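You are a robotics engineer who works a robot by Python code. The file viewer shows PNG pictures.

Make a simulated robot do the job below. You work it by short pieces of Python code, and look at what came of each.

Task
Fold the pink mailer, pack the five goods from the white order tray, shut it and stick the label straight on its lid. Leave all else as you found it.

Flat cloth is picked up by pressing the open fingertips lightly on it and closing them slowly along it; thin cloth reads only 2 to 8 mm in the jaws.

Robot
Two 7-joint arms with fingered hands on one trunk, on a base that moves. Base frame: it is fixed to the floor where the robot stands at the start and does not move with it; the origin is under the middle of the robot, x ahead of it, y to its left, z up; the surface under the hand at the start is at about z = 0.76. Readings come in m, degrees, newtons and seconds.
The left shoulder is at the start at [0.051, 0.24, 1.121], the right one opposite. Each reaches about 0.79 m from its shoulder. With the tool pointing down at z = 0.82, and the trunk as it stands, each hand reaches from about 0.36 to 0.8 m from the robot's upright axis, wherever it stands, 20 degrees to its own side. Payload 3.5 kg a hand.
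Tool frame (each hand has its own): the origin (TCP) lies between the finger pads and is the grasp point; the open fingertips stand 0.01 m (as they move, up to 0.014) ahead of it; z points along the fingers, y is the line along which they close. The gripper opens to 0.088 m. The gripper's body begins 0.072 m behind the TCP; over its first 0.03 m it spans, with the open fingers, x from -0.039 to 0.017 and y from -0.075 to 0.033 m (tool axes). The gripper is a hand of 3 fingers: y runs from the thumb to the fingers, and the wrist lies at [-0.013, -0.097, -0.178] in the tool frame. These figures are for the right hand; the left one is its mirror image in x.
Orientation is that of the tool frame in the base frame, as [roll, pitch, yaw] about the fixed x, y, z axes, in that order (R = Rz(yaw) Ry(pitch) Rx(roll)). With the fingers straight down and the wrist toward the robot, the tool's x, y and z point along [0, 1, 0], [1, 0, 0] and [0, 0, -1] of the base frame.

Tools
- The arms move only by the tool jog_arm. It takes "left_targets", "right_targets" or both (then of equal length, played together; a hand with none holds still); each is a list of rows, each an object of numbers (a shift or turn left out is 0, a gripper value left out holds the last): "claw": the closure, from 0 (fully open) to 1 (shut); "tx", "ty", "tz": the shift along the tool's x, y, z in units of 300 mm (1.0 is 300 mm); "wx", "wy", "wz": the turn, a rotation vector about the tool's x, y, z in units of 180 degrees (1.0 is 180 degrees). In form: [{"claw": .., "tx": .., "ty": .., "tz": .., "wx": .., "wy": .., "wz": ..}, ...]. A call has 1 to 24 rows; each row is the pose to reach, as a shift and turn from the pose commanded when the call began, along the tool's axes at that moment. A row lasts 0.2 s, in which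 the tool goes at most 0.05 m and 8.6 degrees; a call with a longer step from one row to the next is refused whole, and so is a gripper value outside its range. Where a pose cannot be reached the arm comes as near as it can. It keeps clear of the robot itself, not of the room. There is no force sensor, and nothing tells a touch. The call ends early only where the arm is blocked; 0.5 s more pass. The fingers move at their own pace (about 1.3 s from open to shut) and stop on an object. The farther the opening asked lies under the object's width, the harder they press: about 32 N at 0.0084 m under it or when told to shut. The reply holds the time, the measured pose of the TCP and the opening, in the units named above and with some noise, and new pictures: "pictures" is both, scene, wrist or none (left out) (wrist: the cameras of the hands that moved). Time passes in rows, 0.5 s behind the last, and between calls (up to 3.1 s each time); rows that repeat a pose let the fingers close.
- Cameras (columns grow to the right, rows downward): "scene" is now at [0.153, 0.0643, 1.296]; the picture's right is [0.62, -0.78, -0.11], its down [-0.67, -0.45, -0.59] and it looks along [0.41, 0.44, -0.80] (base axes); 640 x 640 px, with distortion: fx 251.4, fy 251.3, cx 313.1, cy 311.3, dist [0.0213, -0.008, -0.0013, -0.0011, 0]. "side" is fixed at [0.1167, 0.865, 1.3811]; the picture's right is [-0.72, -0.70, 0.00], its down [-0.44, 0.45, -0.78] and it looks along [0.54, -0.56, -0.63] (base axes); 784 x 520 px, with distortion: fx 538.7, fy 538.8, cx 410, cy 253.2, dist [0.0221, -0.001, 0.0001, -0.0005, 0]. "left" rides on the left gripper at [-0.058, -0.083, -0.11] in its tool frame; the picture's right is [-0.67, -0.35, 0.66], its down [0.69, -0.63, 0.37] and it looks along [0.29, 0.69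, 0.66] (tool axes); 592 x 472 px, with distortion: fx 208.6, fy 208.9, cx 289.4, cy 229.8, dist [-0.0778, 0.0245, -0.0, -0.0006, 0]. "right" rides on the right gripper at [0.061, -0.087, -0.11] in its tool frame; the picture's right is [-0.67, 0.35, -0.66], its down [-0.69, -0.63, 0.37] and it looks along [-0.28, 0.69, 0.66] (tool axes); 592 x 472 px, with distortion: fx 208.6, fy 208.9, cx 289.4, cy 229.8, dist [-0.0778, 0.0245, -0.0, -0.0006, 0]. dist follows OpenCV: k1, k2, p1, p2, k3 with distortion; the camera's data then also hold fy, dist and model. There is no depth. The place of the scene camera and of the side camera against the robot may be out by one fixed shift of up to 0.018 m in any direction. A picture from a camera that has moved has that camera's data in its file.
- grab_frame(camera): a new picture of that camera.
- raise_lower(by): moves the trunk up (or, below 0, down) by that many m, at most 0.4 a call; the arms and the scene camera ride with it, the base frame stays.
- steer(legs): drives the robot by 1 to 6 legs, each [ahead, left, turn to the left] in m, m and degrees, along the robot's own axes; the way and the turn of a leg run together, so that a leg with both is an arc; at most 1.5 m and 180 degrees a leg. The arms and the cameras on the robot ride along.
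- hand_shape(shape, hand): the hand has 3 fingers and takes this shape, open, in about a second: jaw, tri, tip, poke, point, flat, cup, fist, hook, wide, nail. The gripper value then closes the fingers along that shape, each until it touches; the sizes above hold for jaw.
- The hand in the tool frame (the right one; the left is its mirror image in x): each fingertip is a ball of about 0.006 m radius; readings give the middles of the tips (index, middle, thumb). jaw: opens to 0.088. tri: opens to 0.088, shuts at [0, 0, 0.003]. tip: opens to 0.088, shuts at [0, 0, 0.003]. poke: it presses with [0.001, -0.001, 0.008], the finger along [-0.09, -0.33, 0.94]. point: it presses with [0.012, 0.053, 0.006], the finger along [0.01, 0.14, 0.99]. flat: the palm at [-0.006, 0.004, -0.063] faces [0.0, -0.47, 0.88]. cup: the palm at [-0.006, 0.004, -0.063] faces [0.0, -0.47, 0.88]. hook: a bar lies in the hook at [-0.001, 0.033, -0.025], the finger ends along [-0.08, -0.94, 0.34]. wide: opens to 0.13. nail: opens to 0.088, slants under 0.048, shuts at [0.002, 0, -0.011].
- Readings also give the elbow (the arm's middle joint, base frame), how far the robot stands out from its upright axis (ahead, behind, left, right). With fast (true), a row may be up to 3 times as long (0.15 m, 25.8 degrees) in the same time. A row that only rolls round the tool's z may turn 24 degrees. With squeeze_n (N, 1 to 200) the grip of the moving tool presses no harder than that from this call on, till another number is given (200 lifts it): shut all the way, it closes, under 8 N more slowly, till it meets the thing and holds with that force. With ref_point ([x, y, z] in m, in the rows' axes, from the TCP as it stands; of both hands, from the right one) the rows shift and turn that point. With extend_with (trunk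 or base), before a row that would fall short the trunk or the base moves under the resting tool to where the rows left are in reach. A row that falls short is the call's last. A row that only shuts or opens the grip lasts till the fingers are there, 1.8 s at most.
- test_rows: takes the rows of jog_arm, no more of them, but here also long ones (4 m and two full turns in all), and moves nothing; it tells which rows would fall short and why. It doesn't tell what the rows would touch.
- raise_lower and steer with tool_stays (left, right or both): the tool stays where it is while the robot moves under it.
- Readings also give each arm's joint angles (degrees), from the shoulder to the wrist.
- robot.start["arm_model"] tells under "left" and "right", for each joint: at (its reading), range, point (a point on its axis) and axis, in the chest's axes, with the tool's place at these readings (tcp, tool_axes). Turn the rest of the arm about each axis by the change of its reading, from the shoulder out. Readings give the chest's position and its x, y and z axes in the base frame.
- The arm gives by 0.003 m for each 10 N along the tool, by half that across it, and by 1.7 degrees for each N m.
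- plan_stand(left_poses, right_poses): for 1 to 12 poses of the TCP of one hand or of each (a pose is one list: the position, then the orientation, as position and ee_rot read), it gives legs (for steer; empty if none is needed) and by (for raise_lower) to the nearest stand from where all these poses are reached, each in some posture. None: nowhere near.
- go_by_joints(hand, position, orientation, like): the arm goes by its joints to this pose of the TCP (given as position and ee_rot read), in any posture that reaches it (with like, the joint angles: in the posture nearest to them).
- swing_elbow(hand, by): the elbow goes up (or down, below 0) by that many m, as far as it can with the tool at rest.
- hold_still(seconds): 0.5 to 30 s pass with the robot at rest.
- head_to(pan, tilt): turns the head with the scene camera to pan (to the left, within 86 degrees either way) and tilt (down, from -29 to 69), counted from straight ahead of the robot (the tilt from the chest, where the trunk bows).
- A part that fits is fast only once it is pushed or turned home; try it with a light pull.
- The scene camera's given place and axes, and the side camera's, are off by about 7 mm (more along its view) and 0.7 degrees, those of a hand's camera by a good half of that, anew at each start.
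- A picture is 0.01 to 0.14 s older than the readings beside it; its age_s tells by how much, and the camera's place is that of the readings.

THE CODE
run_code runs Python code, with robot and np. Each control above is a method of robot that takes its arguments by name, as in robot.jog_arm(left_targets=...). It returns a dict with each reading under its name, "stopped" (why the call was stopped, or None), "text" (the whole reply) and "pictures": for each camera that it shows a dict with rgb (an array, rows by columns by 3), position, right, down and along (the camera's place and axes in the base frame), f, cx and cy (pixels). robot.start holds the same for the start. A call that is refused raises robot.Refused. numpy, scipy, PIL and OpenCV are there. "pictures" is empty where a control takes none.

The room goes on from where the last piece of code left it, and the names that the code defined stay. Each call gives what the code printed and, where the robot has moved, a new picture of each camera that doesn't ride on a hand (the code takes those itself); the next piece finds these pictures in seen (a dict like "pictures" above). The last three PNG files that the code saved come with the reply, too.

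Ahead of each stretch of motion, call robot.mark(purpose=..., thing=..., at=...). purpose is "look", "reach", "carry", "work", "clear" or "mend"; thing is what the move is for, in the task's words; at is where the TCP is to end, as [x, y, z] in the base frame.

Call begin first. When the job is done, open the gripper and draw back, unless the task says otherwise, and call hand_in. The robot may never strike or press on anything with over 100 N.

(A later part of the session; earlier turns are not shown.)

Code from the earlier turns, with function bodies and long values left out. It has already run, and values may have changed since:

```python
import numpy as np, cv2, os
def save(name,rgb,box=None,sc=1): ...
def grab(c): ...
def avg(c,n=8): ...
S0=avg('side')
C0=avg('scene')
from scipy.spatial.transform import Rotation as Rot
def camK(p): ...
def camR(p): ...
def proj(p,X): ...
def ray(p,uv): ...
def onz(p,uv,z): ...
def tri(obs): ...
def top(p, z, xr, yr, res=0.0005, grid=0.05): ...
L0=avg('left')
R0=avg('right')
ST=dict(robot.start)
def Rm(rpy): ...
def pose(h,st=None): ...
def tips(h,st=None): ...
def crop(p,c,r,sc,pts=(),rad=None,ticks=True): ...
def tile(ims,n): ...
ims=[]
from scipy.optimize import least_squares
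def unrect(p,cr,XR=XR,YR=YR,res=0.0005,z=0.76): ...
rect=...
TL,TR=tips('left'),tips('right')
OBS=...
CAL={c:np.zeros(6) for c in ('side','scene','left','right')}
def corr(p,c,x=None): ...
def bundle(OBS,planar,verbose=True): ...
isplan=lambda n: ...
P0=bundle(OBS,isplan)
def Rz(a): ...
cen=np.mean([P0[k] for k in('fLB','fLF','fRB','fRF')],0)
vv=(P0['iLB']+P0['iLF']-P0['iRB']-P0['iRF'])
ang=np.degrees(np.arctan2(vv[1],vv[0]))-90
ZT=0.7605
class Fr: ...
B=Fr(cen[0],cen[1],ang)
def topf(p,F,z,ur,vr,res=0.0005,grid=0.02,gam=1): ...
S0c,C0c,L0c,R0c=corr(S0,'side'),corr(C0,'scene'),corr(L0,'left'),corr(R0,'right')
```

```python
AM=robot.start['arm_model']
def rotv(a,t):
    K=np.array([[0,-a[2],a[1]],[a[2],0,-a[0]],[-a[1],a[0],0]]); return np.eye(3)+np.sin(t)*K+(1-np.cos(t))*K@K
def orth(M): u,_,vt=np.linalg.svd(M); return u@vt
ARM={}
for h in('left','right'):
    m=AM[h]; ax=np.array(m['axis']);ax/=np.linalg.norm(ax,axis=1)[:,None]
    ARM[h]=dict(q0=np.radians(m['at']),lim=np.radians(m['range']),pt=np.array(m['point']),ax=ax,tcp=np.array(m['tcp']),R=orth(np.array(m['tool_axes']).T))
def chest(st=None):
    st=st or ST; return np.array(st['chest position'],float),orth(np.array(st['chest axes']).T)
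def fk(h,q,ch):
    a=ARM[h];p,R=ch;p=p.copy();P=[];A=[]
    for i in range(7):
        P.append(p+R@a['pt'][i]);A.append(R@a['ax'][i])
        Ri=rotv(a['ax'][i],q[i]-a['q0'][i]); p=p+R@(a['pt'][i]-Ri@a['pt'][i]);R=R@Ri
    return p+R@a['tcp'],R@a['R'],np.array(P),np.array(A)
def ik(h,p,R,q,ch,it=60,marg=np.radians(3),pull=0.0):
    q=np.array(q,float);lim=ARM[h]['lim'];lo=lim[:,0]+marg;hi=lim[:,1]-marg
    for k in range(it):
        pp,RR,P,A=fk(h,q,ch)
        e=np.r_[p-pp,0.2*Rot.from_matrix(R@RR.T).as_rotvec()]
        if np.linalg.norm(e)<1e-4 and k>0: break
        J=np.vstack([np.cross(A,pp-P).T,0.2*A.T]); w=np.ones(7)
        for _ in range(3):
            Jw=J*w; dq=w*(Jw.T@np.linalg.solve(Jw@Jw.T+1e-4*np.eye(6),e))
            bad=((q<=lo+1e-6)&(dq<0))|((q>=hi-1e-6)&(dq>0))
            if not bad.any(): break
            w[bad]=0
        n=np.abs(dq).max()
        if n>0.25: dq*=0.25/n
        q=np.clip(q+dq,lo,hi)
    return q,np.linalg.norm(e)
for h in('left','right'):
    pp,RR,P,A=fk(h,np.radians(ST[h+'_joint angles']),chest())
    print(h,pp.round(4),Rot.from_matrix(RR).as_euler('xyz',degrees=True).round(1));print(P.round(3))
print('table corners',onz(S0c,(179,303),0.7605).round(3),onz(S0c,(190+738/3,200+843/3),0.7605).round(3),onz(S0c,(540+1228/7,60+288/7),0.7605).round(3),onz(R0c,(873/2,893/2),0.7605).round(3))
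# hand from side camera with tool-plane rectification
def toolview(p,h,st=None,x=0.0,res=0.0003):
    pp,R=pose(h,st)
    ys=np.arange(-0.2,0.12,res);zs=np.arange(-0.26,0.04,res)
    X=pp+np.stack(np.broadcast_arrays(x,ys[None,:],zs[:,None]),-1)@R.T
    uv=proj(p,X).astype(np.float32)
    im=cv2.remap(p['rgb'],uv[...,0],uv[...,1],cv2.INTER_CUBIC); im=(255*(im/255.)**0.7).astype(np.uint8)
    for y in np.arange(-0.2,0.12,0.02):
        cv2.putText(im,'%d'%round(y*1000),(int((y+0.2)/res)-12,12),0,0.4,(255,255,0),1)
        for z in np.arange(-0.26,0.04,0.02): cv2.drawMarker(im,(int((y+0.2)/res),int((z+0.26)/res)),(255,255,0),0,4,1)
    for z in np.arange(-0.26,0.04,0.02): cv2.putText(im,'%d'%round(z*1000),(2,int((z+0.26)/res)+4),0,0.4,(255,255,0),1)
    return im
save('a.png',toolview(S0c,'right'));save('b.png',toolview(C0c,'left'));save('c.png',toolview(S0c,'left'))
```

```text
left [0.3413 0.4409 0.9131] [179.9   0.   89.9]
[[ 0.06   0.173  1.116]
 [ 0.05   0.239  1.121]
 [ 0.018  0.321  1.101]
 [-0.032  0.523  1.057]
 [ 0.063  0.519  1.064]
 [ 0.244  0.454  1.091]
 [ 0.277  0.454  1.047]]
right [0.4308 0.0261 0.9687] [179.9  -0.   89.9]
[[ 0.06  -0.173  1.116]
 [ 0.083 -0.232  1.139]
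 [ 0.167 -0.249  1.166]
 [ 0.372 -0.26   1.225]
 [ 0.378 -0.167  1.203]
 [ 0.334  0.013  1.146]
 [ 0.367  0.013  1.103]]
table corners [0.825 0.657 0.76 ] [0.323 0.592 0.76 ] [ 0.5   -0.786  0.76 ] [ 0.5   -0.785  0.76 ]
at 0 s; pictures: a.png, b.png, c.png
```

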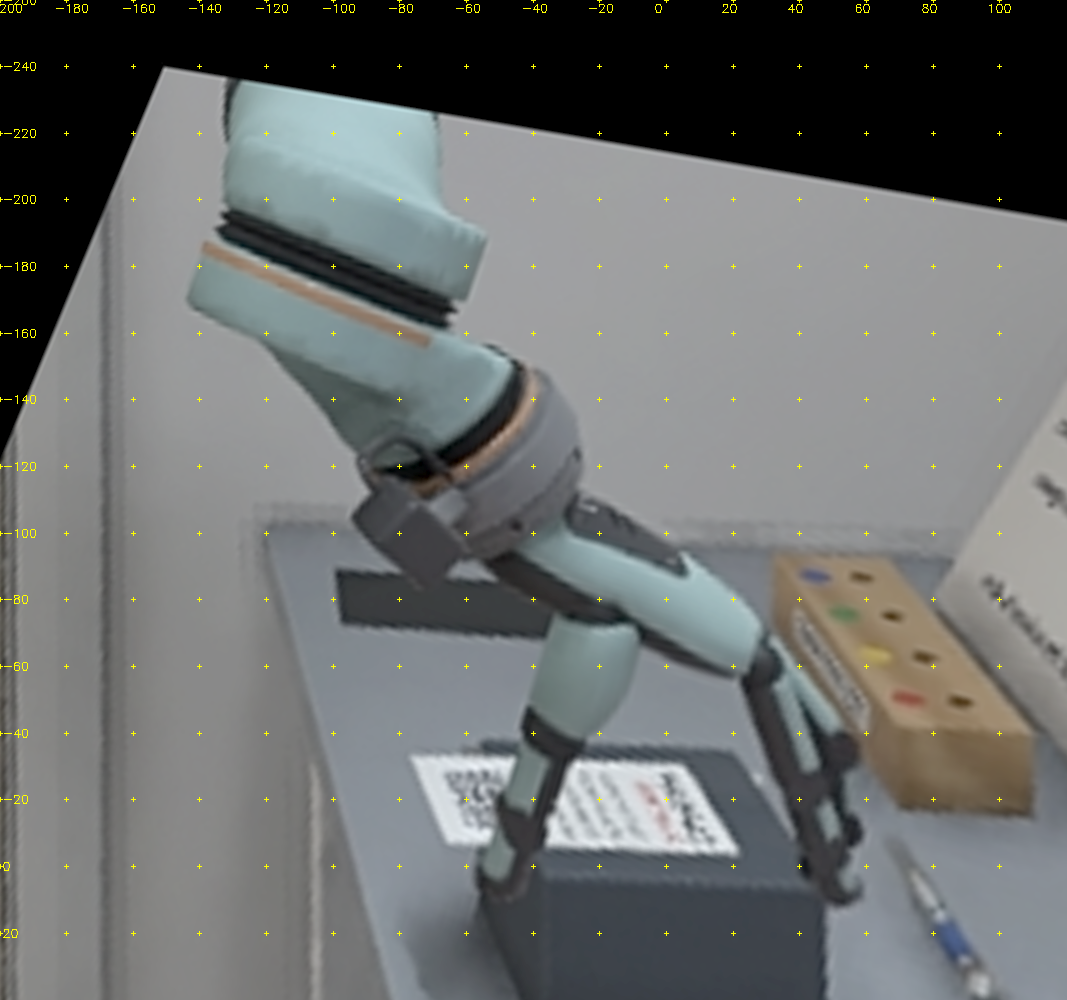

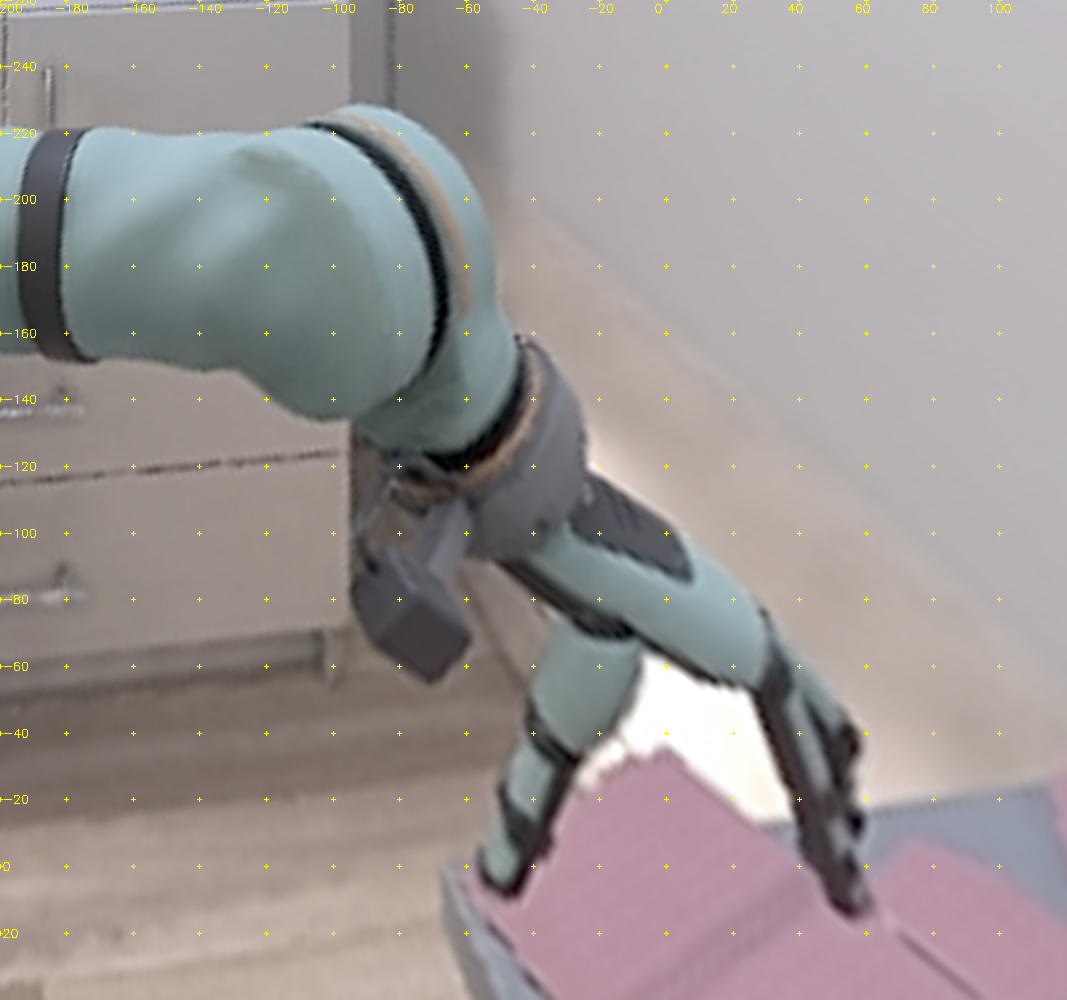

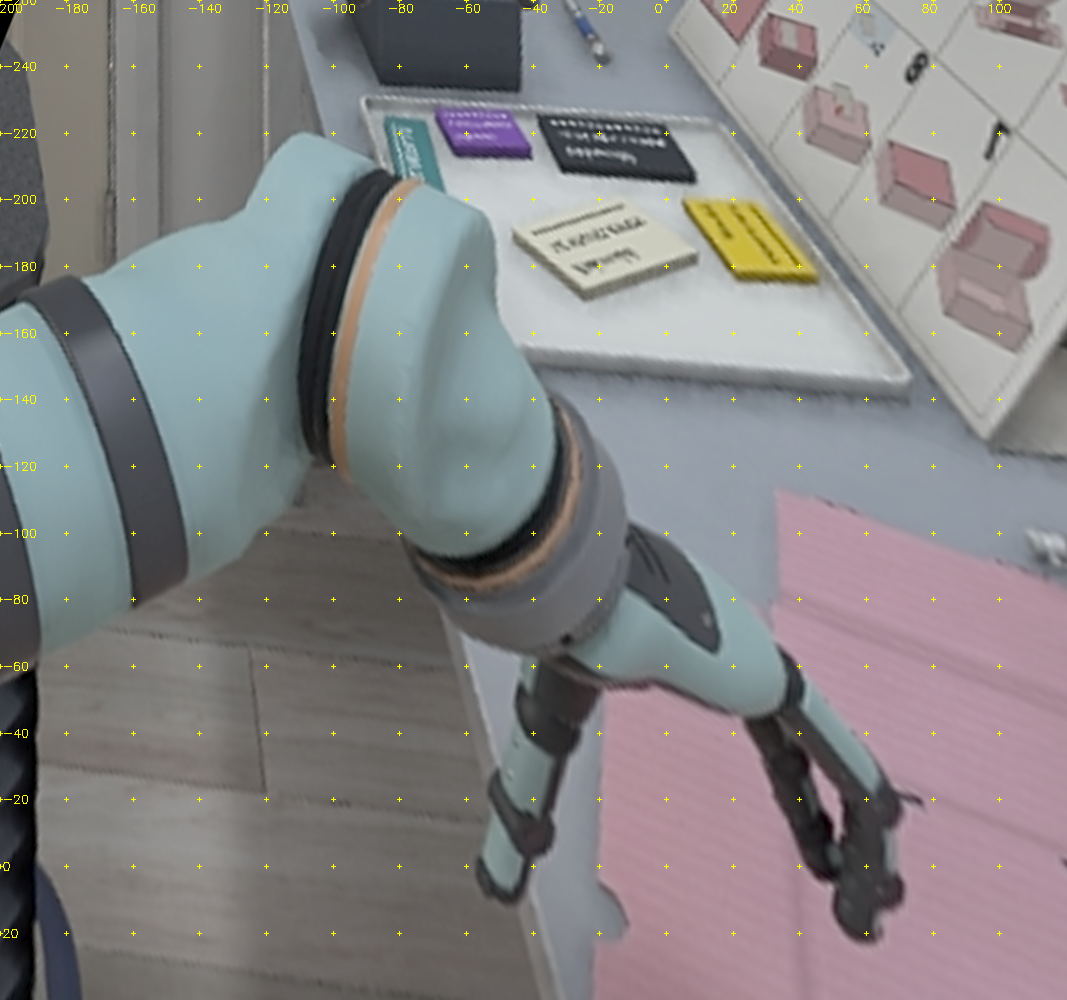

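```python
mm=0.001
def unit(v): v=np.asarray(v,float); return v/np.linalg.norm(v)
def Rax(ax,a): return Rot.from_rotvec(unit(ax)*np.radians(a)).as_matrix()
RD=np.array([[0,1,0],[1,0,0],[0,0,-1.]]).T
def ori(hd,p=0,roll=0): # heading of tool y/z tilt, pitch forward, then roll about tool z
    return Rz(hd)@Rax([0,1,0],-p)@RD@Rz(roll)
TA=np.degrees(np.arctan2(0.5-0.323,0.592+0.7855)); print('table heading',TA, np.degrees(np.arctan2(0.657-0.592,0.825-0.323)))
TB=Fr(0.323,0.592,TA); print('blank in table frame',TB.l(B.o),B.a-TA)
# ---- mailer model (mm); mid-plane polygons
def mirror(P): return [(u,-v) for u,v in P]
ear=[(73,107),(136,107),(133,148),(120,173),(77,173),(73,169)]
wing=[(140,99),(143,112),(152,127),(170,143),(197,158.5),(248,158.5),(269,99)]
def rectp(u0,u1,v0,v1): return [(u0,v0),(u1,v0),(u1,v1),(u0,v1)]
PAN={ # name:(parent,hinge point,outward dir,polygon)
'floor':(None,None,None,rectp(-70.5,70.5,-109.5,109.5)),
'front':('floor',(-70.5,0),(-1,0),rectp(-138.5,-70.5,-107,107)),
'back':('floor',(70.5,0),(1,0),rectp(70.5,138.5,-107,107)),
'lid':('back',(138.5,0),(1,0),rectp(138.5,275.5,-99,99)),
'tuck':('lid',(275.5,0),(1,0),[(275.5,-95),(322,-94),(334,-88),(339,-76),(339,76),(334,88),(322,94),(275.5,95)])}
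for s_,n in((1,'L'),(-1,'R')):
    f=lambda P:[(u,v*s_) for u,v in P]
    PAN['eB'+n]=('back',(0,107*s_),(0,s_),f(ear))
    PAN['eF'+n]=('front',(0,107*s_),(0,s_),f([(-u,v) for u,v in ear]))
    PAN['w'+n]=('lid',(0,99*s_),(0,s_),f(wing))
    PAN['s'+n]=('floor',(0,109.5*s_),(0,s_),f(rectp(-70.5,70.5,109.5,178.5)))
    PAN['t'+n]=('s'+n,(0,178.5*s_),(0,s_),f(rectp(-68,68,178.5,185)))
    PAN['i'+n]=('t'+n,(0,185*s_),(0,s_),f([(-67,185),(67,185),(64,252),(-64,252)]))
ZM=0.0015
def panT(ang):
    T={}
    for n,(par,hp,d,_) in PAN.items():
        if par is None: T[n]=(np.eye(3),np.zeros(3));continue
        Rp,tp=T[par]; h=np.array([hp[0]*mm,hp[1]*mm,ZM]); ax=np.cross([d[0],d[1],0],[0,0,1])
        Rh=rotv(ax,np.radians(ang.get(n,0))); T[n]=(Rp@Rh,tp+Rp@(h-Rh@h))
    return T
def ppt(ang,n,u,v,w=0,T=None): # point on panel n (flat coords, mm; w>0 inner side), in box frame (m)
    R,t=(T or panT(ang))[n]; return t+R@np.array([u*mm,v*mm,ZM+w*mm])
def polys(ang):
    T=panT(ang); return {n:np.array([ppt(ang,n,u,v,0,T) for u,v in PAN[n][3]]) for n in PAN}
def dpoly(P,X): # distance from 2D points X to convex polygon P
    P=np.array(P,float);Q=np.roll(P,-1,0);E=Q-P
    D=X[:,None,:]-P[None];t=np.clip((D*E).sum(-1)/(E*E).sum(-1),0,1)
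    d=np.linalg.norm(D-t[...,None]*E,axis=-1).min(1)
    c=E[None,:,0]*D[...,1]-E[None,:,1]*D[...,0]
    d[(c>=0).all(1)|(c<=0).all(1)]=0; return d
def boxdist(ang,X,r):
    T=panT(ang);out={}
    for n in PAN:
        R,t=T[n];Y=(X-t)@R
        out[n]=np.hypot(dpoly(np.array(PAN[n][3])*mm,Y[:,:2]),Y[:,2]-ZM)-0.001-r
    return out
def overlay(p,F,ang,box=None,sc=2,extra=(),gam=0.8,col=(0,255,255)):
    h,w=p['rgb'].shape[:2]; box=box or (0,0,w,h); x0,y0,x1,y1=box
    im=cv2.warpAffine(p['rgb'],np.array([[sc,0,-x0*sc],[0,sc,-y0*sc]],float),(int((x1-x0)*sc),int((y1-y0)*sc)),flags=cv2.INTER_CUBIC)
    im=(255*(im/255.)**gam).astype(np.uint8)
    if ang is not None:
        for n,P in polys(ang).items():
            Q=np.concatenate([np.linspace(a,b,8) for a,b in zip(P,np.roll(P,-1,0))])
            uv=proj(p,F.w(Q))
            if (uv<-5000).any(): continue
            cv2.polylines(im,[(((uv-[x0,y0])*sc)*16).astype(np.int32)],True,col,1,cv2.LINE_AA,4)
    for X,r in extra:
        uv=(proj(p,X)-[x0,y0])*sc
        if abs(uv).max()<5000: cv2.circle(im,(int(uv[0]),int(uv[1])),max(1,int(r*p['f']/((X-p['position'])@p['along'])*sc)),(255,255,0),1,cv2.LINE_AA)
    stp=10 if sc>=5 else 20 if sc>=2.5 else 50
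    for x in range((int(x0)//stp+1)*stp,int(x1),stp):
        cv2.line(im,(int((x-x0)*sc),0),(int((x-x0)*sc),6),(0,255,0),1);cv2.putText(im,str(x),(int((x-x0)*sc)-12,18),0,0.38,(0,255,0),1)
    for y in range((int(y0)//stp+1)*stp,int(y1),stp):
        cv2.line(im,(0,int((y-y0)*sc)),(6,int((y-y0)*sc)),(0,255,0),1);cv2.putText(im,str(y),(8,int((y-y0)*sc)+4),0,0.38,(0,255,0),1)
    return im
# ---- hand model
def hand_local(h,claw):
    c=claw;lerp=lambda a,b:np.array(a,float)*(1-c)+np.array(b,float)*c
    ch=[('idx',[((8,27,-62),8),(lerp((7,39,-30),(7,27,-27)),7.5),(lerp((6,45,-12),(6,16,-10)),7),(lerp((5,49,2),(5,6,3)),6)]),
        ('mid',[((-14,27,-62),8),(lerp((-13,52,-35),(-13,35,-26)),7.5),(lerp((-11,54,-12),(-11,18,-9)),7),(lerp((-9,50,3),(-9,6,3)),6)]),
        ('thb',[((0,-20,-72),13),(lerp((0,-27,-50),(0,-22,-50)),14),(lerp((0,-34,-36),(0,-22,-34)),9),(lerp((0,-43,-12),(0,-13,-12)),8),(lerp((0,-50,1),(0,-7,3)),6)]),
        ('palm',[((2,-40,-100),12),((8,22,-67),12)]),('palm',[((-18,-40,-100),12),((-13,22,-67),12)]),
        ('flange',[((-13,-64,-134),33),((-13,-50,-116),31)]),('cam',[((66,-92,-116),23),((25,-75,-125),12)]),('wrist',[((-13,-97,-178),54),((-13,-75,-149),38)])]
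    X=[];r=[];nm=[]
    for n,pts in ch:
        for (a,ra),(b,rb) in zip(pts[:-1],pts[1:]):
            a=np.array(a,float);b=np.array(b,float);k=max(2,int(np.linalg.norm(b-a)/max(3,0.4*min(ra,rb)))+1)
            for t in np.linspace(0,1,k): X.append(a+(b-a)*t);r.append(ra+(rb-ra)*t);nm.append(n)
    X=np.array(X)*mm
    if h=='left': X[:,0]*=-1
    return X,np.array(r)*mm,np.array(nm)
def tipl(h,k,claw):
    a=np.array([[5,49,2],[-9,50,3],[0,-50,1.]]);b=np.array([[5,6,3],[-9,6,3],[0,-7,3.]]);t=(a*(1-claw)+b*claw)*mm
    if h=='left': t[:,0]*=-1
    return {'i':t[0],'m':t[1],'t':t[2],'f':(t[0]+t[1])/2,'c':(t[0]+t[1])/4+t[2]/2}[k]
def chest_at(x,y,hd,dz=0):
    p,R=chest(robot.start); return Rz(hd)@(p+[0.0009,0,dz])+[x,y,0],Rz(hd)@R
# key poses in box frame
def at(h,k,claw,pt,R): return (np.array(pt,float)*mm-R@tipl(h,k,claw),R)
KL=[at('left','f',0,(195,140,-10),ori(-65,75,180)),at('left','f',0,(160,135,85),ori(-65,75,-135)),at('left','f',0,(25,135,115),ori(-80,75,-70)),
    at('left','t',0,(-125,70,-10),ori(-10,70)),at('left','t',0,(-52,70,52),ori(-10,15)),
    at('left','c',1,(88,160,38),ori(-75,35)),at('left','c',1,(-88,160,38),ori(-75,35)),at('left','c',1,(0,240,-15),ori(-75,60)),at('left','c',1,(0,125,120),ori(-85,40)),at('left','c',.8,(0,106,28),ori(-90,0))]
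KR=[at('right','c',.6,(0,-40,8),ori(15,0)),at('right','c',.6,(0,-50,8),ori(80,0)),
    at('right','c',1,(88,-160,38),ori(75,30)),at('right','c',1,(-88,-160,38),ori(75,30)),at('right','t',0,(-57,-240,-10),ori(40,55)),at('right','c',1,(0,-125,120),ori(85,40)),at('right','c',.8,(0,-106,28),ori(90,0))]
BT=Fr(*TB.w([0.048,-0.13,0])[:2],TA)
def chain(h,K,F,ch,q):
    out=[];p0,R0_,_,_=fk(h,q,ch)
    for p,R in K:
        p=F.w(p);R=F.R@R;rv=Rot.from_matrix(R@R0_.T).as_rotvec()
        for t in np.linspace(0,1,12)[1:]:
            q,e=ik(h,p0+(p-p0)*t,Rot.from_rotvec(rv*t).as_matrix()@R0_,q,ch,it=15)
        out.append((e,np.degrees(q)));p0,R0_=p,R
    return out
for d in(0.42,0.46):
  for vv_ in (0,):
    o=BT.w([-d,vv_,0]);ch=chest_at(o[0],o[1],TA);print(d,o.round(3))
    for h,K in(('left',KL),('right',KR)):
        for e,q in chain(h,K,BT,ch,np.radians(ST[h+'_joint angles'])): print(' ',h,round(e*1000,1),q.round(0))
```

```text
table heading 7.322022584331338 7.377728268400991
blank in table frame [ 0.15083199 -0.22251063  0.        ] 20.749160128359065
0.42 [-0.029  0.416  0.76 ]
  left 0.0 [ 50.  39. -36.  74.  97. -71. 158.]
  left 0.0 [ 37.  49. -35. 114.  53. -62. 162.]
  left 0.0 [ -0.  51. -26. 121. -15.   9. 113.]
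  left 0.0 [-43. -20. -19. 110. -55.  52.   3.]
  left 0.0 [  1. -12. -26. 131.   5. -89.  29.]
  left 0.1 [ 27.  31.  -6.  85. 122. -81. -50.]
  left 0.0 [ -5.  33.  -2. 121. 118. -76. -48.]
  left 0.0 [  13.   29.    3.   68.  161. -105.  -73.]
  left 0.0 [ 21.  39.  -9. 109. 131. -79. -41.]
  left 0.0 [ 38.  42. -35. 109. 101. -88. -14.]
  right 20.4 [ 116.   24. -131.  117. -161.   61.  -62.]
  right 0.1 [  97.   47. -117.  109. -114.   13. -169.]
  right 0.0 [  96.   57. -134.   88. -112.  -52. -140.]
  right 0.0 [  69.   83. -110.  125. -126.  -25. -169.]
  right 0.0 [  -6.   62.  -32.  113. -134.  -33. -169.]
  right 0.0 [  67.   77.  -86.  111. -161.  -40. -114.]
  right 0.0 [ 111.   49. -136.  109. -161.  -12. -114.]
0.46 [-0.069  0.411  0.76 ]
  left 0.1 [ 57.  34. -36.  58. 100. -72. 149.]
  left 0.0 [ 43.  47. -36. 105.  56. -59. 156.]
  left 0.0 [  8.  51. -29. 115.  -6.   9. 108.]
  left 0.0 [-35. -20. -17. 109. -52.  45.   5.]
  left 0.0 [ 10. -12. -20. 124.   8. -90.  30.]
  left 0.1 [ 34.  28.  -5.  74. 122. -85. -52.]
  left 0.0 [  2.  31.  -2. 114. 118. -79. -46.]
  left 0.0 [  21.   27.    4.   57.  160. -109.  -72.]
  left 0.0 [ 27.  36.  -8. 100. 132. -84. -41.]
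  left 0.0 [ 42.  38. -33.  99. 103. -91. -19.]
  right 7.4 [ 114.   26. -131.  110. -161.   54.  -63.]
  right 0.0 [ 114.   32. -142.   99. -101.  -15. -151.]
  right 0.0 [  97.   50. -139.   77. -107.  -60. -132.]
  right 0.0 [  88.   75. -129.  118. -112.  -36. -169.]
  right 0.0 [   3.   63.  -37.  109. -130.  -33. -169.]
  right 0.0 [  70.   72.  -86.  101. -161.  -45. -109.]
  right 0.0 [ 111.   46. -136.   99. -161.  -21. -108.]
at 0 s; pictures: none, as the robot has not moved
```

```python
save('a.png',overlay(C0c,B,None,(0,100,330,430),4))
save('b.png',overlay(L0c,B,None,(100,250,592,472),3))
for uv in [(120,356),(197,290),(160,325)]: print(uv,onz(C0c,uv,0.0).round(2),onz(C0c,uv,0.08).round(2))
for uv in [(125,180),(10,243)]: print(uv,onz(C0c,uv,0.9).round(2),onz(C0c,uv,0.75).round(2))
for uv in [(496/2,815/2),(348/2,848/2),(540/2,940/2)]: print('L',uv,onz(L0c,uv,0.0).round(2),onz(L0c,uv,0.08).round(2))
print('leg foot',onz(C0c,(291,389),0).round(2),onz(L0c,(845/2,675/2),0).round(2))
for z in(0.15,0.25,0.35): print('base',z,[onz(C0c,uv,z).round(2)[:2] for uv in[(310,452),(350,465),(450,560),(480,605)]],[onz(R0c,np.array(uv)/2,z).round(2)[:2] for uv in [(70,757),(225,830)]])
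rng=np.random.default_rng(0)
def sols(h,p,R,ch,n=60):
    lim=ARM[h]['lim'];out=[]
    for i in range(n):
        q,e=ik(h,p,R,rng.uniform(lim[:,0],lim[:,1]),ch,it=80)
        if e<3e-4: out.append((fk(h,q,ch)[2][3],np.degrees(q)))
    return sorted(out,key=lambda t:t[0][2])
o=BT.w([-0.46,0,0]);ch=chest_at(o[0],o[1],TA)
p,R=at('right','c',.5,(0,-40,60),ori(30,0))
for e,q in sols('right',B.w(p),B.R@R,ch,40): print((BT.l(e)).round(2),q.round(0))
```

```text
(120, 356) [-0.12  1.53  0.  ] [-0.11  1.44  0.08]
(197, 290) [0.49 1.58 0.  ] [0.47 1.49 0.08]
(160, 325) [0.16 1.53 0.  ] [0.16 1.44 0.08]
(125, 180) [0.44 1.23 0.9 ] [0.54 1.67 0.75]
(10, 243) [0.04 1.18 0.9 ] [-0.    1.6   0.75]
L (248.0, 407.5) [0.51 1.63 0.  ] [0.49 1.54 0.08]
L (174.0, 424.0) [0.72 2.56 0.  ] [0.68 2.4  0.08]
L (270.0, 470.0) [0.22 1.56 0.  ] [0.22 1.47 0.08]
leg foot [0.36 0.53 0.  ] [0.35 0.55 0.  ]
base 0.15 [array([0.19, 0.24]), array([0.26, 0.09]), array([ 0.24, -0.3 ]), array([ 0.2, -0.4])] [array([0.23, 0.12]), array([ 0.23, -0.11])]
base 0.25 [array([0.19, 0.23]), array([0.25, 0.09]), array([ 0.23, -0.27]), array([ 0.2 , -0.36])] [array([0.24, 0.11]), array([ 0.24, -0.09])]
base 0.35 [array([0.19, 0.21]), array([0.24, 0.08]), array([ 0.22, -0.24]), array([ 0.19, -0.33])] [array([0.26, 0.11]), array([ 0.25, -0.07])]
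[-0.2  -0.2   0.12] [  46.   -3.   16.   87.   59. -117.   -6.]
[-0.2  -0.19  0.12] [  46.   -4.   18.   87.   58. -118.   -7.]
[-0.2  -0.19  0.13] [  46.   -4.   18.   87.   57. -118.   -7.]
[-0.2  -0.18  0.13] [  47.   -7.   21.   87.   55. -119.   -9.]
[-0.2  -0.17  0.13] [  48.   -9.   24.   87.   53. -120.  -11.]
[-0.18 -0.32  0.15] [  45.   24.  -15.   87. -161.   95.  130.]
[-0.19 -0.12  0.15] [ 55. -19.  40.  88. 137. 122.  74.]
[-0.18 -0.34  0.16] [  47.   29.  -21.   87. -154.   89.  136.]
[-0.17 -0.36  0.18] [  49.   34.  -27.   87. -147.   83.  141.]
[-0.16 -0.38  0.21] [  53.   41.  -37.   88. -137.   74.  149.]
[-0.16 -0.4   0.23] [  58.   46.  -46.   88. -130.   67.  155.]
[-0.14 -0.05  0.37] [114. -20. 138.  88. 102.  87.  44.]
[-0.13 -0.06  0.38] [116. -17. 143.  88. -31. -83. -89.]
[-0.13 -0.06  0.38] [117. -17. 144.  88. -32. -82. -90.]
[-0.13 -0.06  0.38] [117. -17. 144.  88. 101.  82.  43.]
[-0.13 -0.06  0.38] [117. -17. 144.  88. 101.  82.  43.]
[-0.13 -0.06  0.38] [117. -17. 144.  88. 101.  82.  43.]
[-0.11 -0.37  0.41] [ 100.   53. -114.   88.  111.  -19.    1.]
[-0.1  -0.35  0.43] [ 107.   49. -126.   88.  -54.   11.  157.]
[-0.1  -0.33  0.44] [ 111.   46. -132.   88.  161.   -8.  -44.]
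[-0.1  -0.32  0.45] [ 113.   44. -137.   88. -161.   -8.  -79.]
[-0.1  -0.32  0.45] [ 113.   44. -137.   88. -161.   -8.  -79.]
[-0.1  -0.32  0.45] [ 114.   44. -138.   88. -160.   -8.  -80.]
[-0.1  -0.32  0.45] [ 114.   43. -138.   88.   20.    8.   93.]
[-0.09 -0.3   0.46] [ 117.   40. -144.   88. -126.  -11. -108.]
[-0.09 -0.3   0.46] [ 117.   40. -144.   88.   50.   11.   66.]
at 0 s; pictures: a.png, b.png
```

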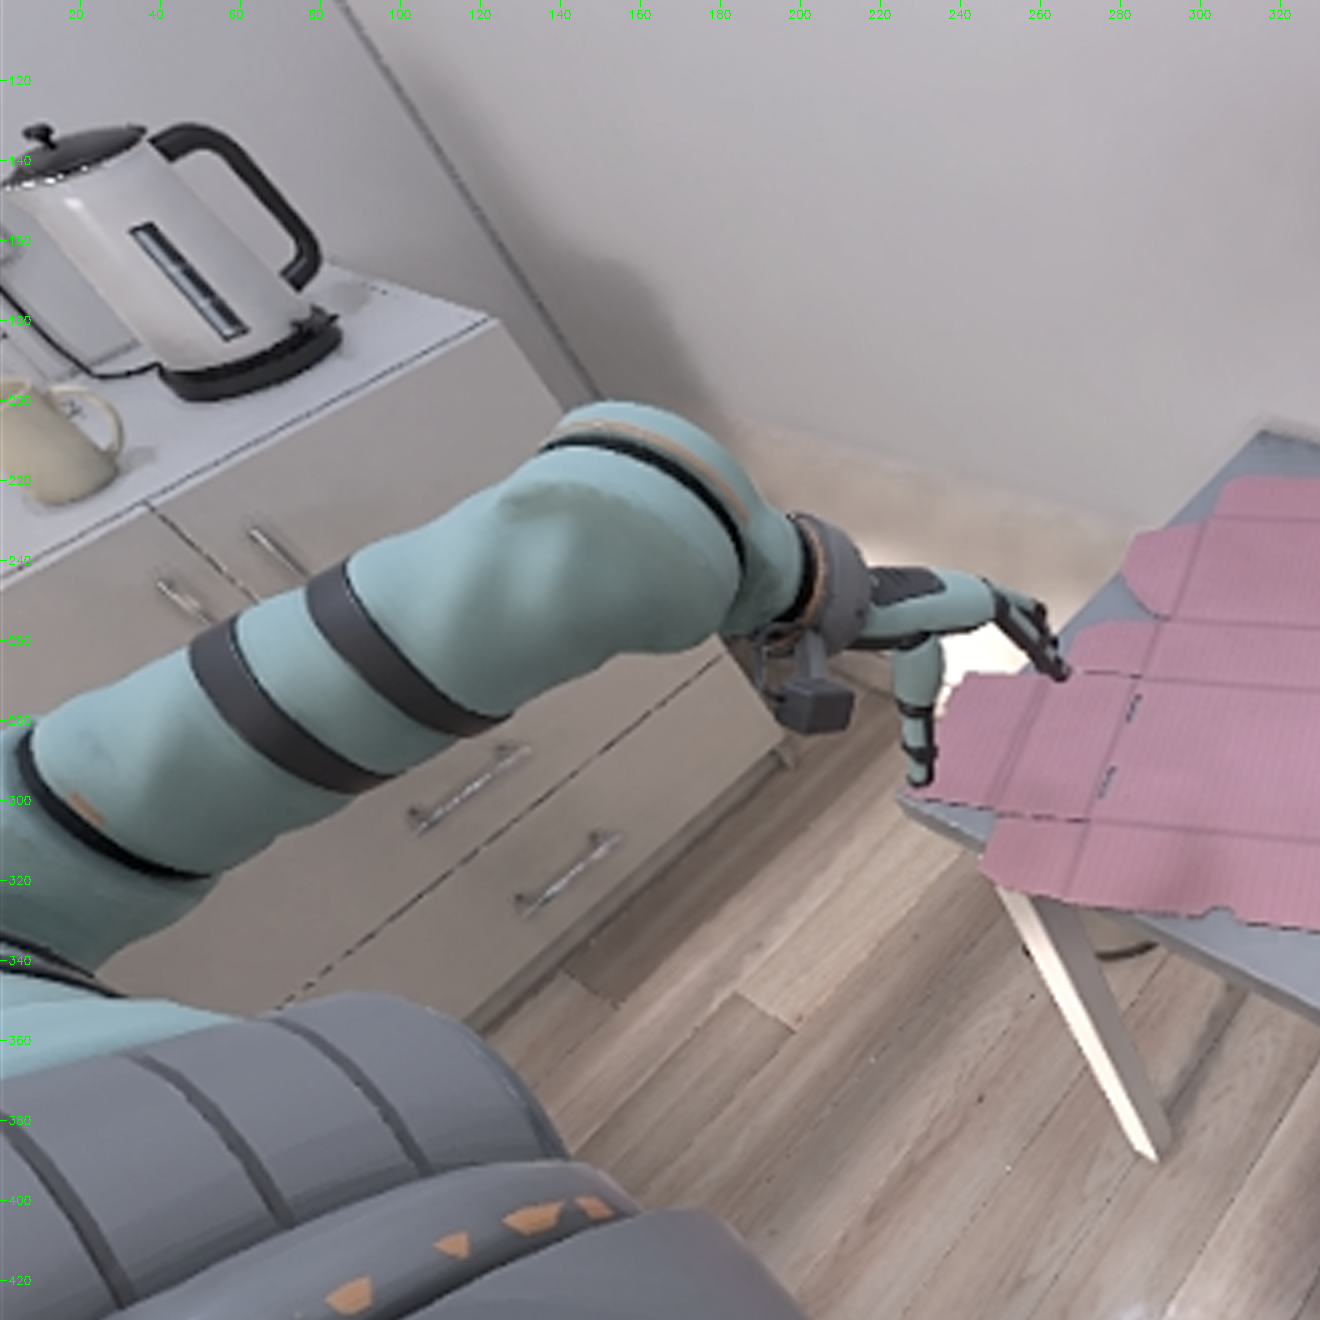

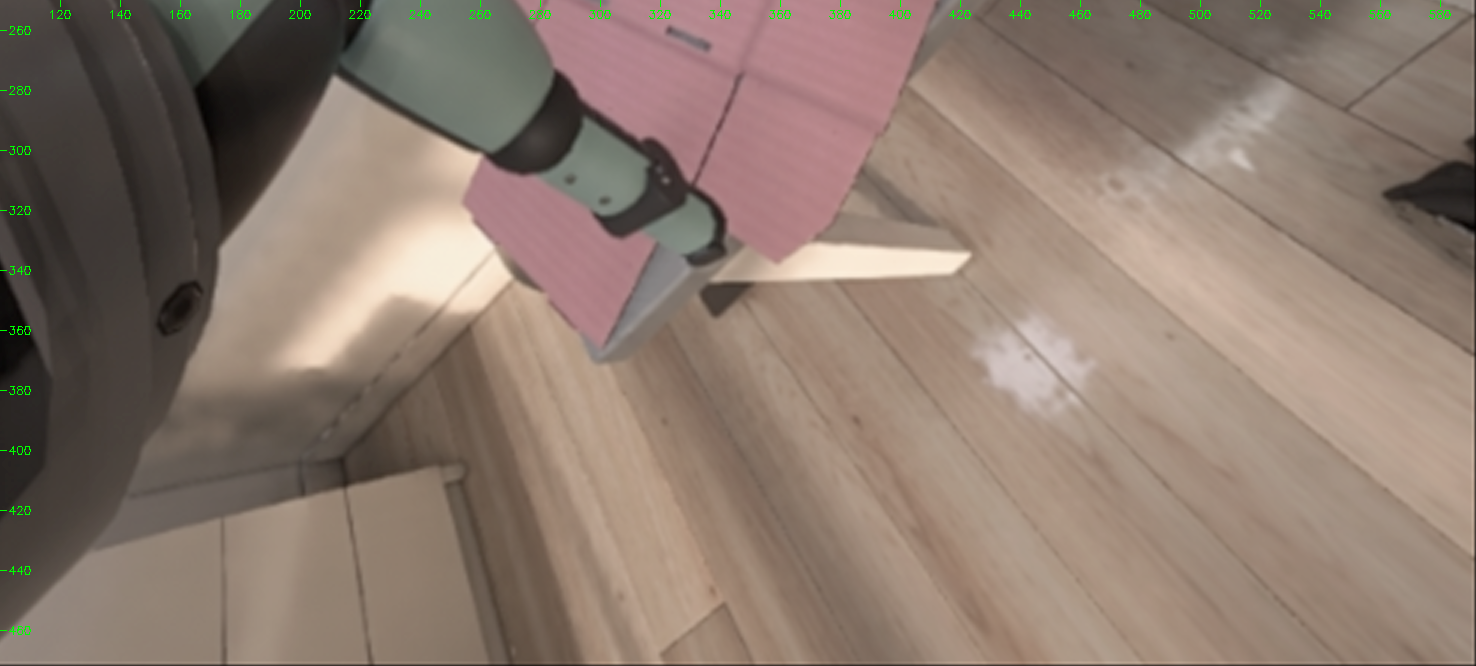

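```python
def best(h,p,R,ch,n=40):
    S=sols(h,p,R,ch,n); sh=fk(h,ARM[h]['q0'],ch)[2][1]
    out={}
    for e,q in S:
        k=np.sign(q[5]); c=abs(q[1]-40)+0.3*abs(q[2])
        if k not in out or c<out[k][0]: out[k]=(c,q,e)
    return out
pl,Rl=pose('left');M=np.diag([1,-1,1.]);
print(best('right',M@pl,M@Rl@np.diag([-1,1,1.]),chest(),80))
for p,R in KR:
    o_=best('right',BT.w(p),BT.R@R,ch,80)
    print([(v[1].round(0).tolist()) for k,v in sorted(o_.items())])
print()
for p,R in KL:
    o_=best('left',BT.w(p),BT.R@R,ch,80)
    print([(v[1].round(0).tolist()) for k,v in sorted(o_.items())])
```

```text
{np.float64(-1.0): (np.float64(22.260112615527206), array([   5.86415466,   31.29886936,   45.19660659,  133.69217786,
        102.91548367, -138.39488807,   48.78197764]), array([ 0.06971249, -0.41349204,  0.86778955])), np.float64(1.0): (np.float64(18.23183156458952), array([  -7.88185385,   46.27089508,   39.86978828,  132.99073326,
       -156.41625888,  110.64164611,  152.3101514 ]), array([ 0.01164982, -0.47116886,  0.92648013]))}
[[67.0, 40.0, -79.0, 113.0, 50.0, -87.0, 106.0], [39.0, 25.0, -47.0, 112.0, 161.0, 101.0, -163.0]]
[[49.0, 39.0, -49.0, 99.0, 89.0, -71.0, -6.0], [51.0, 40.0, -52.0, 99.0, -127.0, 68.0, 136.0]]
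[[35.0, 29.0, -6.0, 76.0, 117.0, -85.0, -47.0], [38.0, 40.0, -22.0, 77.0, -91.0, 70.0, 86.0]]
[[4.0, 43.0, -10.0, 117.0, 115.0, -67.0, -45.0], [26.0, 74.0, -50.0, 118.0, -46.0, 26.0, 83.0]]
[[-8.0, 40.0, -11.0, 108.0, 159.0, -29.0, -111.0], [-8.0, 39.0, -10.0, 108.0, -39.0, 30.0, 56.0]]
[[27.0, 39.0, -11.0, 100.0, 133.0, -80.0, -43.0], [31.0, 49.0, -23.0, 100.0, -76.0, 67.0, 90.0]]
[[37.0, 27.0, -20.0, 99.0, 100.0, -107.0, -16.0], [39.0, 33.0, -27.0, 99.0, -139.0, 98.0, 103.0]]

[[60.0, 38.0, -46.0, 58.0, 107.0, -66.0, 148.0], [58.0, 35.0, -38.0, 58.0, -117.0, 71.0, -70.0]]
[[34.0, 29.0, -16.0, 104.0, 57.0, -75.0, 142.0], [37.0, 38.0, -25.0, 105.0, -159.0, 67.0, -68.0]]
[[5.0, 46.0, -23.0, 115.0, 140.0, -12.0, -30.0], [3.0, 40.0, -18.0, 115.0, -69.0, 19.0, 160.0]]
[[14.0, 34.0, -76.0, 111.0, -73.0, -89.0, 134.0], [16.0, 35.0, -78.0, 111.0, 55.0, 92.0, -100.0]]
[[51.0, 41.0, -64.0, 126.0, 36.0, -102.0, 107.0], [48.0, 40.0, -61.0, 126.0, 151.0, 103.0, -140.0]]
[[37.0, 41.0, -24.0, 74.0, 136.0, -69.0, -62.0], [43.0, 50.0, -42.0, 74.0, -59.0, 58.0, 75.0]]
[[3.0, 44.0, -11.0, 114.0, 122.0, -63.0, -54.0], [3.0, 18.0, 7.0, 114.0, -122.0, 96.0, 83.0]]
[[21.0, 28.0, 2.0, 57.0, 161.0, -107.0, -73.0], [22.0, 36.0, -12.0, 57.0, -69.0, 100.0, 36.0]]
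[[32.0, 51.0, -25.0, 100.0, 142.0, -65.0, -55.0], [26.0, 31.0, -4.0, 100.0, -104.0, 90.0, 90.0]]
[[44.0, 41.0, -37.0, 99.0, 104.0, -86.0, -20.0], [40.0, 35.0, -29.0, 99.0, -135.0, 95.0, 105.0]]
at 0 s; pictures: none, as the robot has not moved
```

```python
def upd(r):
    global ST
    for k,v in r.items():
        if k not in('pictures','text'): ST[k]=v
    return r
def show(r=None):
    print('t',ST['t'],'stopped',ST.get('stopped'))
    for h in('left','right'): print(h,ST[h+'_position'],ST[h+'_ee_rot'],'w',ST[h+'_gripper_width'],'q',ST[h+'_joint angles'])
def leg_to(x,y,hd):
    x0,y0,h0=ST['robot x, y, heading'];th=hd-h0
    d=Rz(-h0-th/2)@np.array([x-x0,y-y0,0])/np.sinc(np.radians(th)/2/np.pi)
    return [float(d[0]),float(d[1]),float(th)]
o=BT.w([-0.475,0,0]);lg=leg_to(o[0],o[1],TA);print(o,lg)
robot.mark(purpose='reach',thing='pink mailer',at=[0.35,0.49,0.967])
r=upd(robot.steer(legs=[lg]));print(r['text'])
r=upd(robot.head_to(pan=0,tilt=46));show();print(ST['robot x, y, heading'],ST['chest position'])
```

```text
[-0.08395008  0.4086407   0.7605    ] [-0.056839011183761716, 0.41319131886166033, 7.322022584331338]
t: 2.7
left_position: [0.2029, 0.8877, 0.9118]
left_ee_rot: [-179.9, 0.0, 97.2]
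left_gripper_width: 0.0875
left_shape: jaw
left_fingertips: [[-0.005, 0.0484, 0.0018], [0.009, 0.0501, 0.0028], [0.0003, -0.05, 0.0007]]
left_joint angles: [-31.5, 69.2, 40.3, 132.5, 88.1, -74.4, 43.0]
left_elbow: [-0.1793, 0.9254, 1.056]
right_position: [0.3439, 0.4892, 0.9661]
right_ee_rot: [-179.7, 0.0, 97.3]
right_gripper_width: 0.0877
right_shape: jaw
right_fingertips: [[0.005, 0.0485, 0.002], [-0.0088, 0.05, 0.0039], [0.0001, -0.0509, 0.0009]]
right_joint angles: [113.5, 35.4, -87.7, 118.3, -146.5, 101.8, -100.6]
right_elbow: [0.3202, 0.1959, 1.2241]
trunk travel left (down, up): [-0.2, 0.255]
robot x, y, heading: [-0.0821, 0.4066, 7.2]
stands out: [0.498, 0.23, 0.59, 0.327]
chest position: [-0.0586, 0.4139, 1.1212]
chest axes: [[0.977, 0.1243, -0.1733], [-0.1261, 0.992, 0.0003], [0.172, 0.0216, 0.9849]]
head pan, tilt: [39.0, 46.0]
t 4.1 stopped None
left [0.2033, 0.8922, 0.9101] [-179.8, 0.0, 97.3] w 0.0875 q [-31.5, 69.0, 40.3, 132.3, 88.2, -74.3, 42.8]
right [0.343, 0.4911, 0.967] [-179.8, 0.1, 97.3] w 0.0877 q [113.6, 35.2, -87.7, 118.1, -146.5, 101.9, -100.6]
[-0.082, 0.4064, 7.2] [-0.0591, 0.4146, 1.1204]
at 4 s; pictures: scene, side
```

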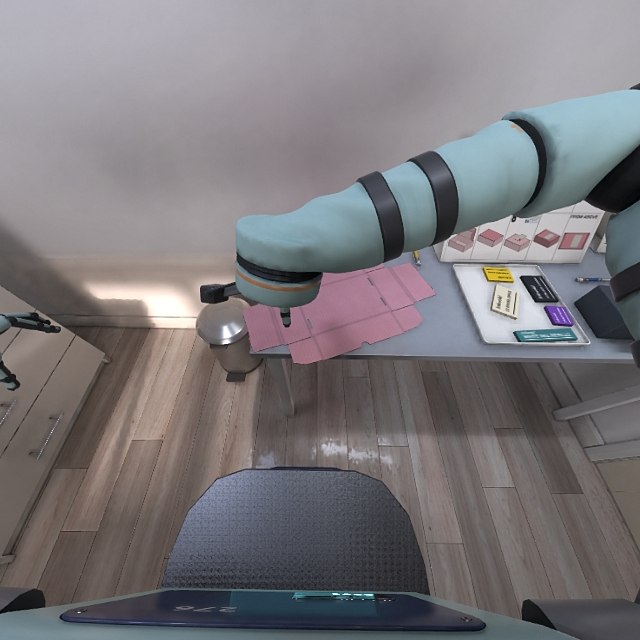

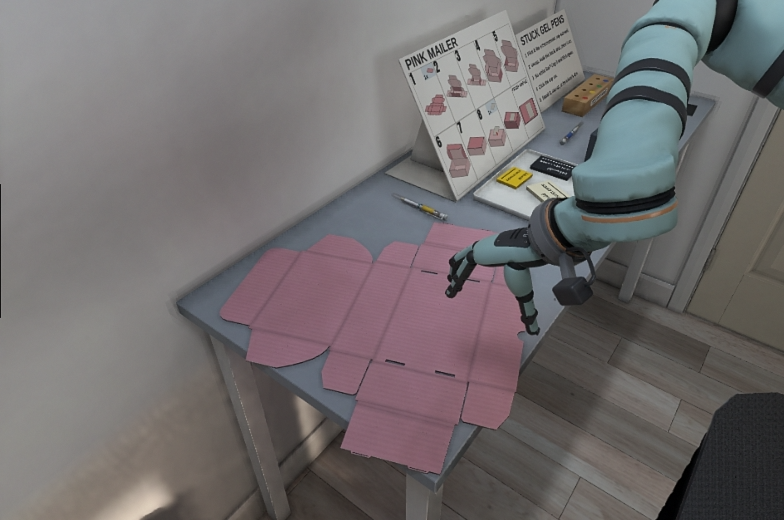

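```python
def snap(c,n=4):
    ps=[grab(c) for i in range(n)]
    p=dict(ps[-1]); p['rgb']=np.mean([q['rgb'].astype(float) for q in ps],0).round().astype(np.uint8)
    for k in('position','right','down','along'): p[k]=np.mean([q[k] for q in ps],0)
    p['cam']=c; return p
def sn(c,n=4): return corr(snap(c,n),c)
ps=[grab('right')['position'] for i in range(5)];print(np.array(ps))
S1,C1,R1,L1=[snap(c) for c in('side','scene','right','left')]
ex=[(t,0.006) for t in tips('right')]
save('a.png',overlay(corr(R1,'right'),B,{},None,2,ex))
save('b.png',overlay(corr(C1,'scene'),B,{},(200,220,640,400),3.5,ex))
save('c.png',overlay(corr(S1,'side'),B,{},(200,200,620,490),3.5,ex))
```

```text
[[0.2527 0.5406 1.0757]
 [0.2527 0.5406 1.0757]
 [0.2527 0.5406 1.0757]
 [0.2527 0.5406 1.0757]
 [0.2527 0.5406 1.0757]]
at 4 s; pictures: a.png, b.png, c.png
```

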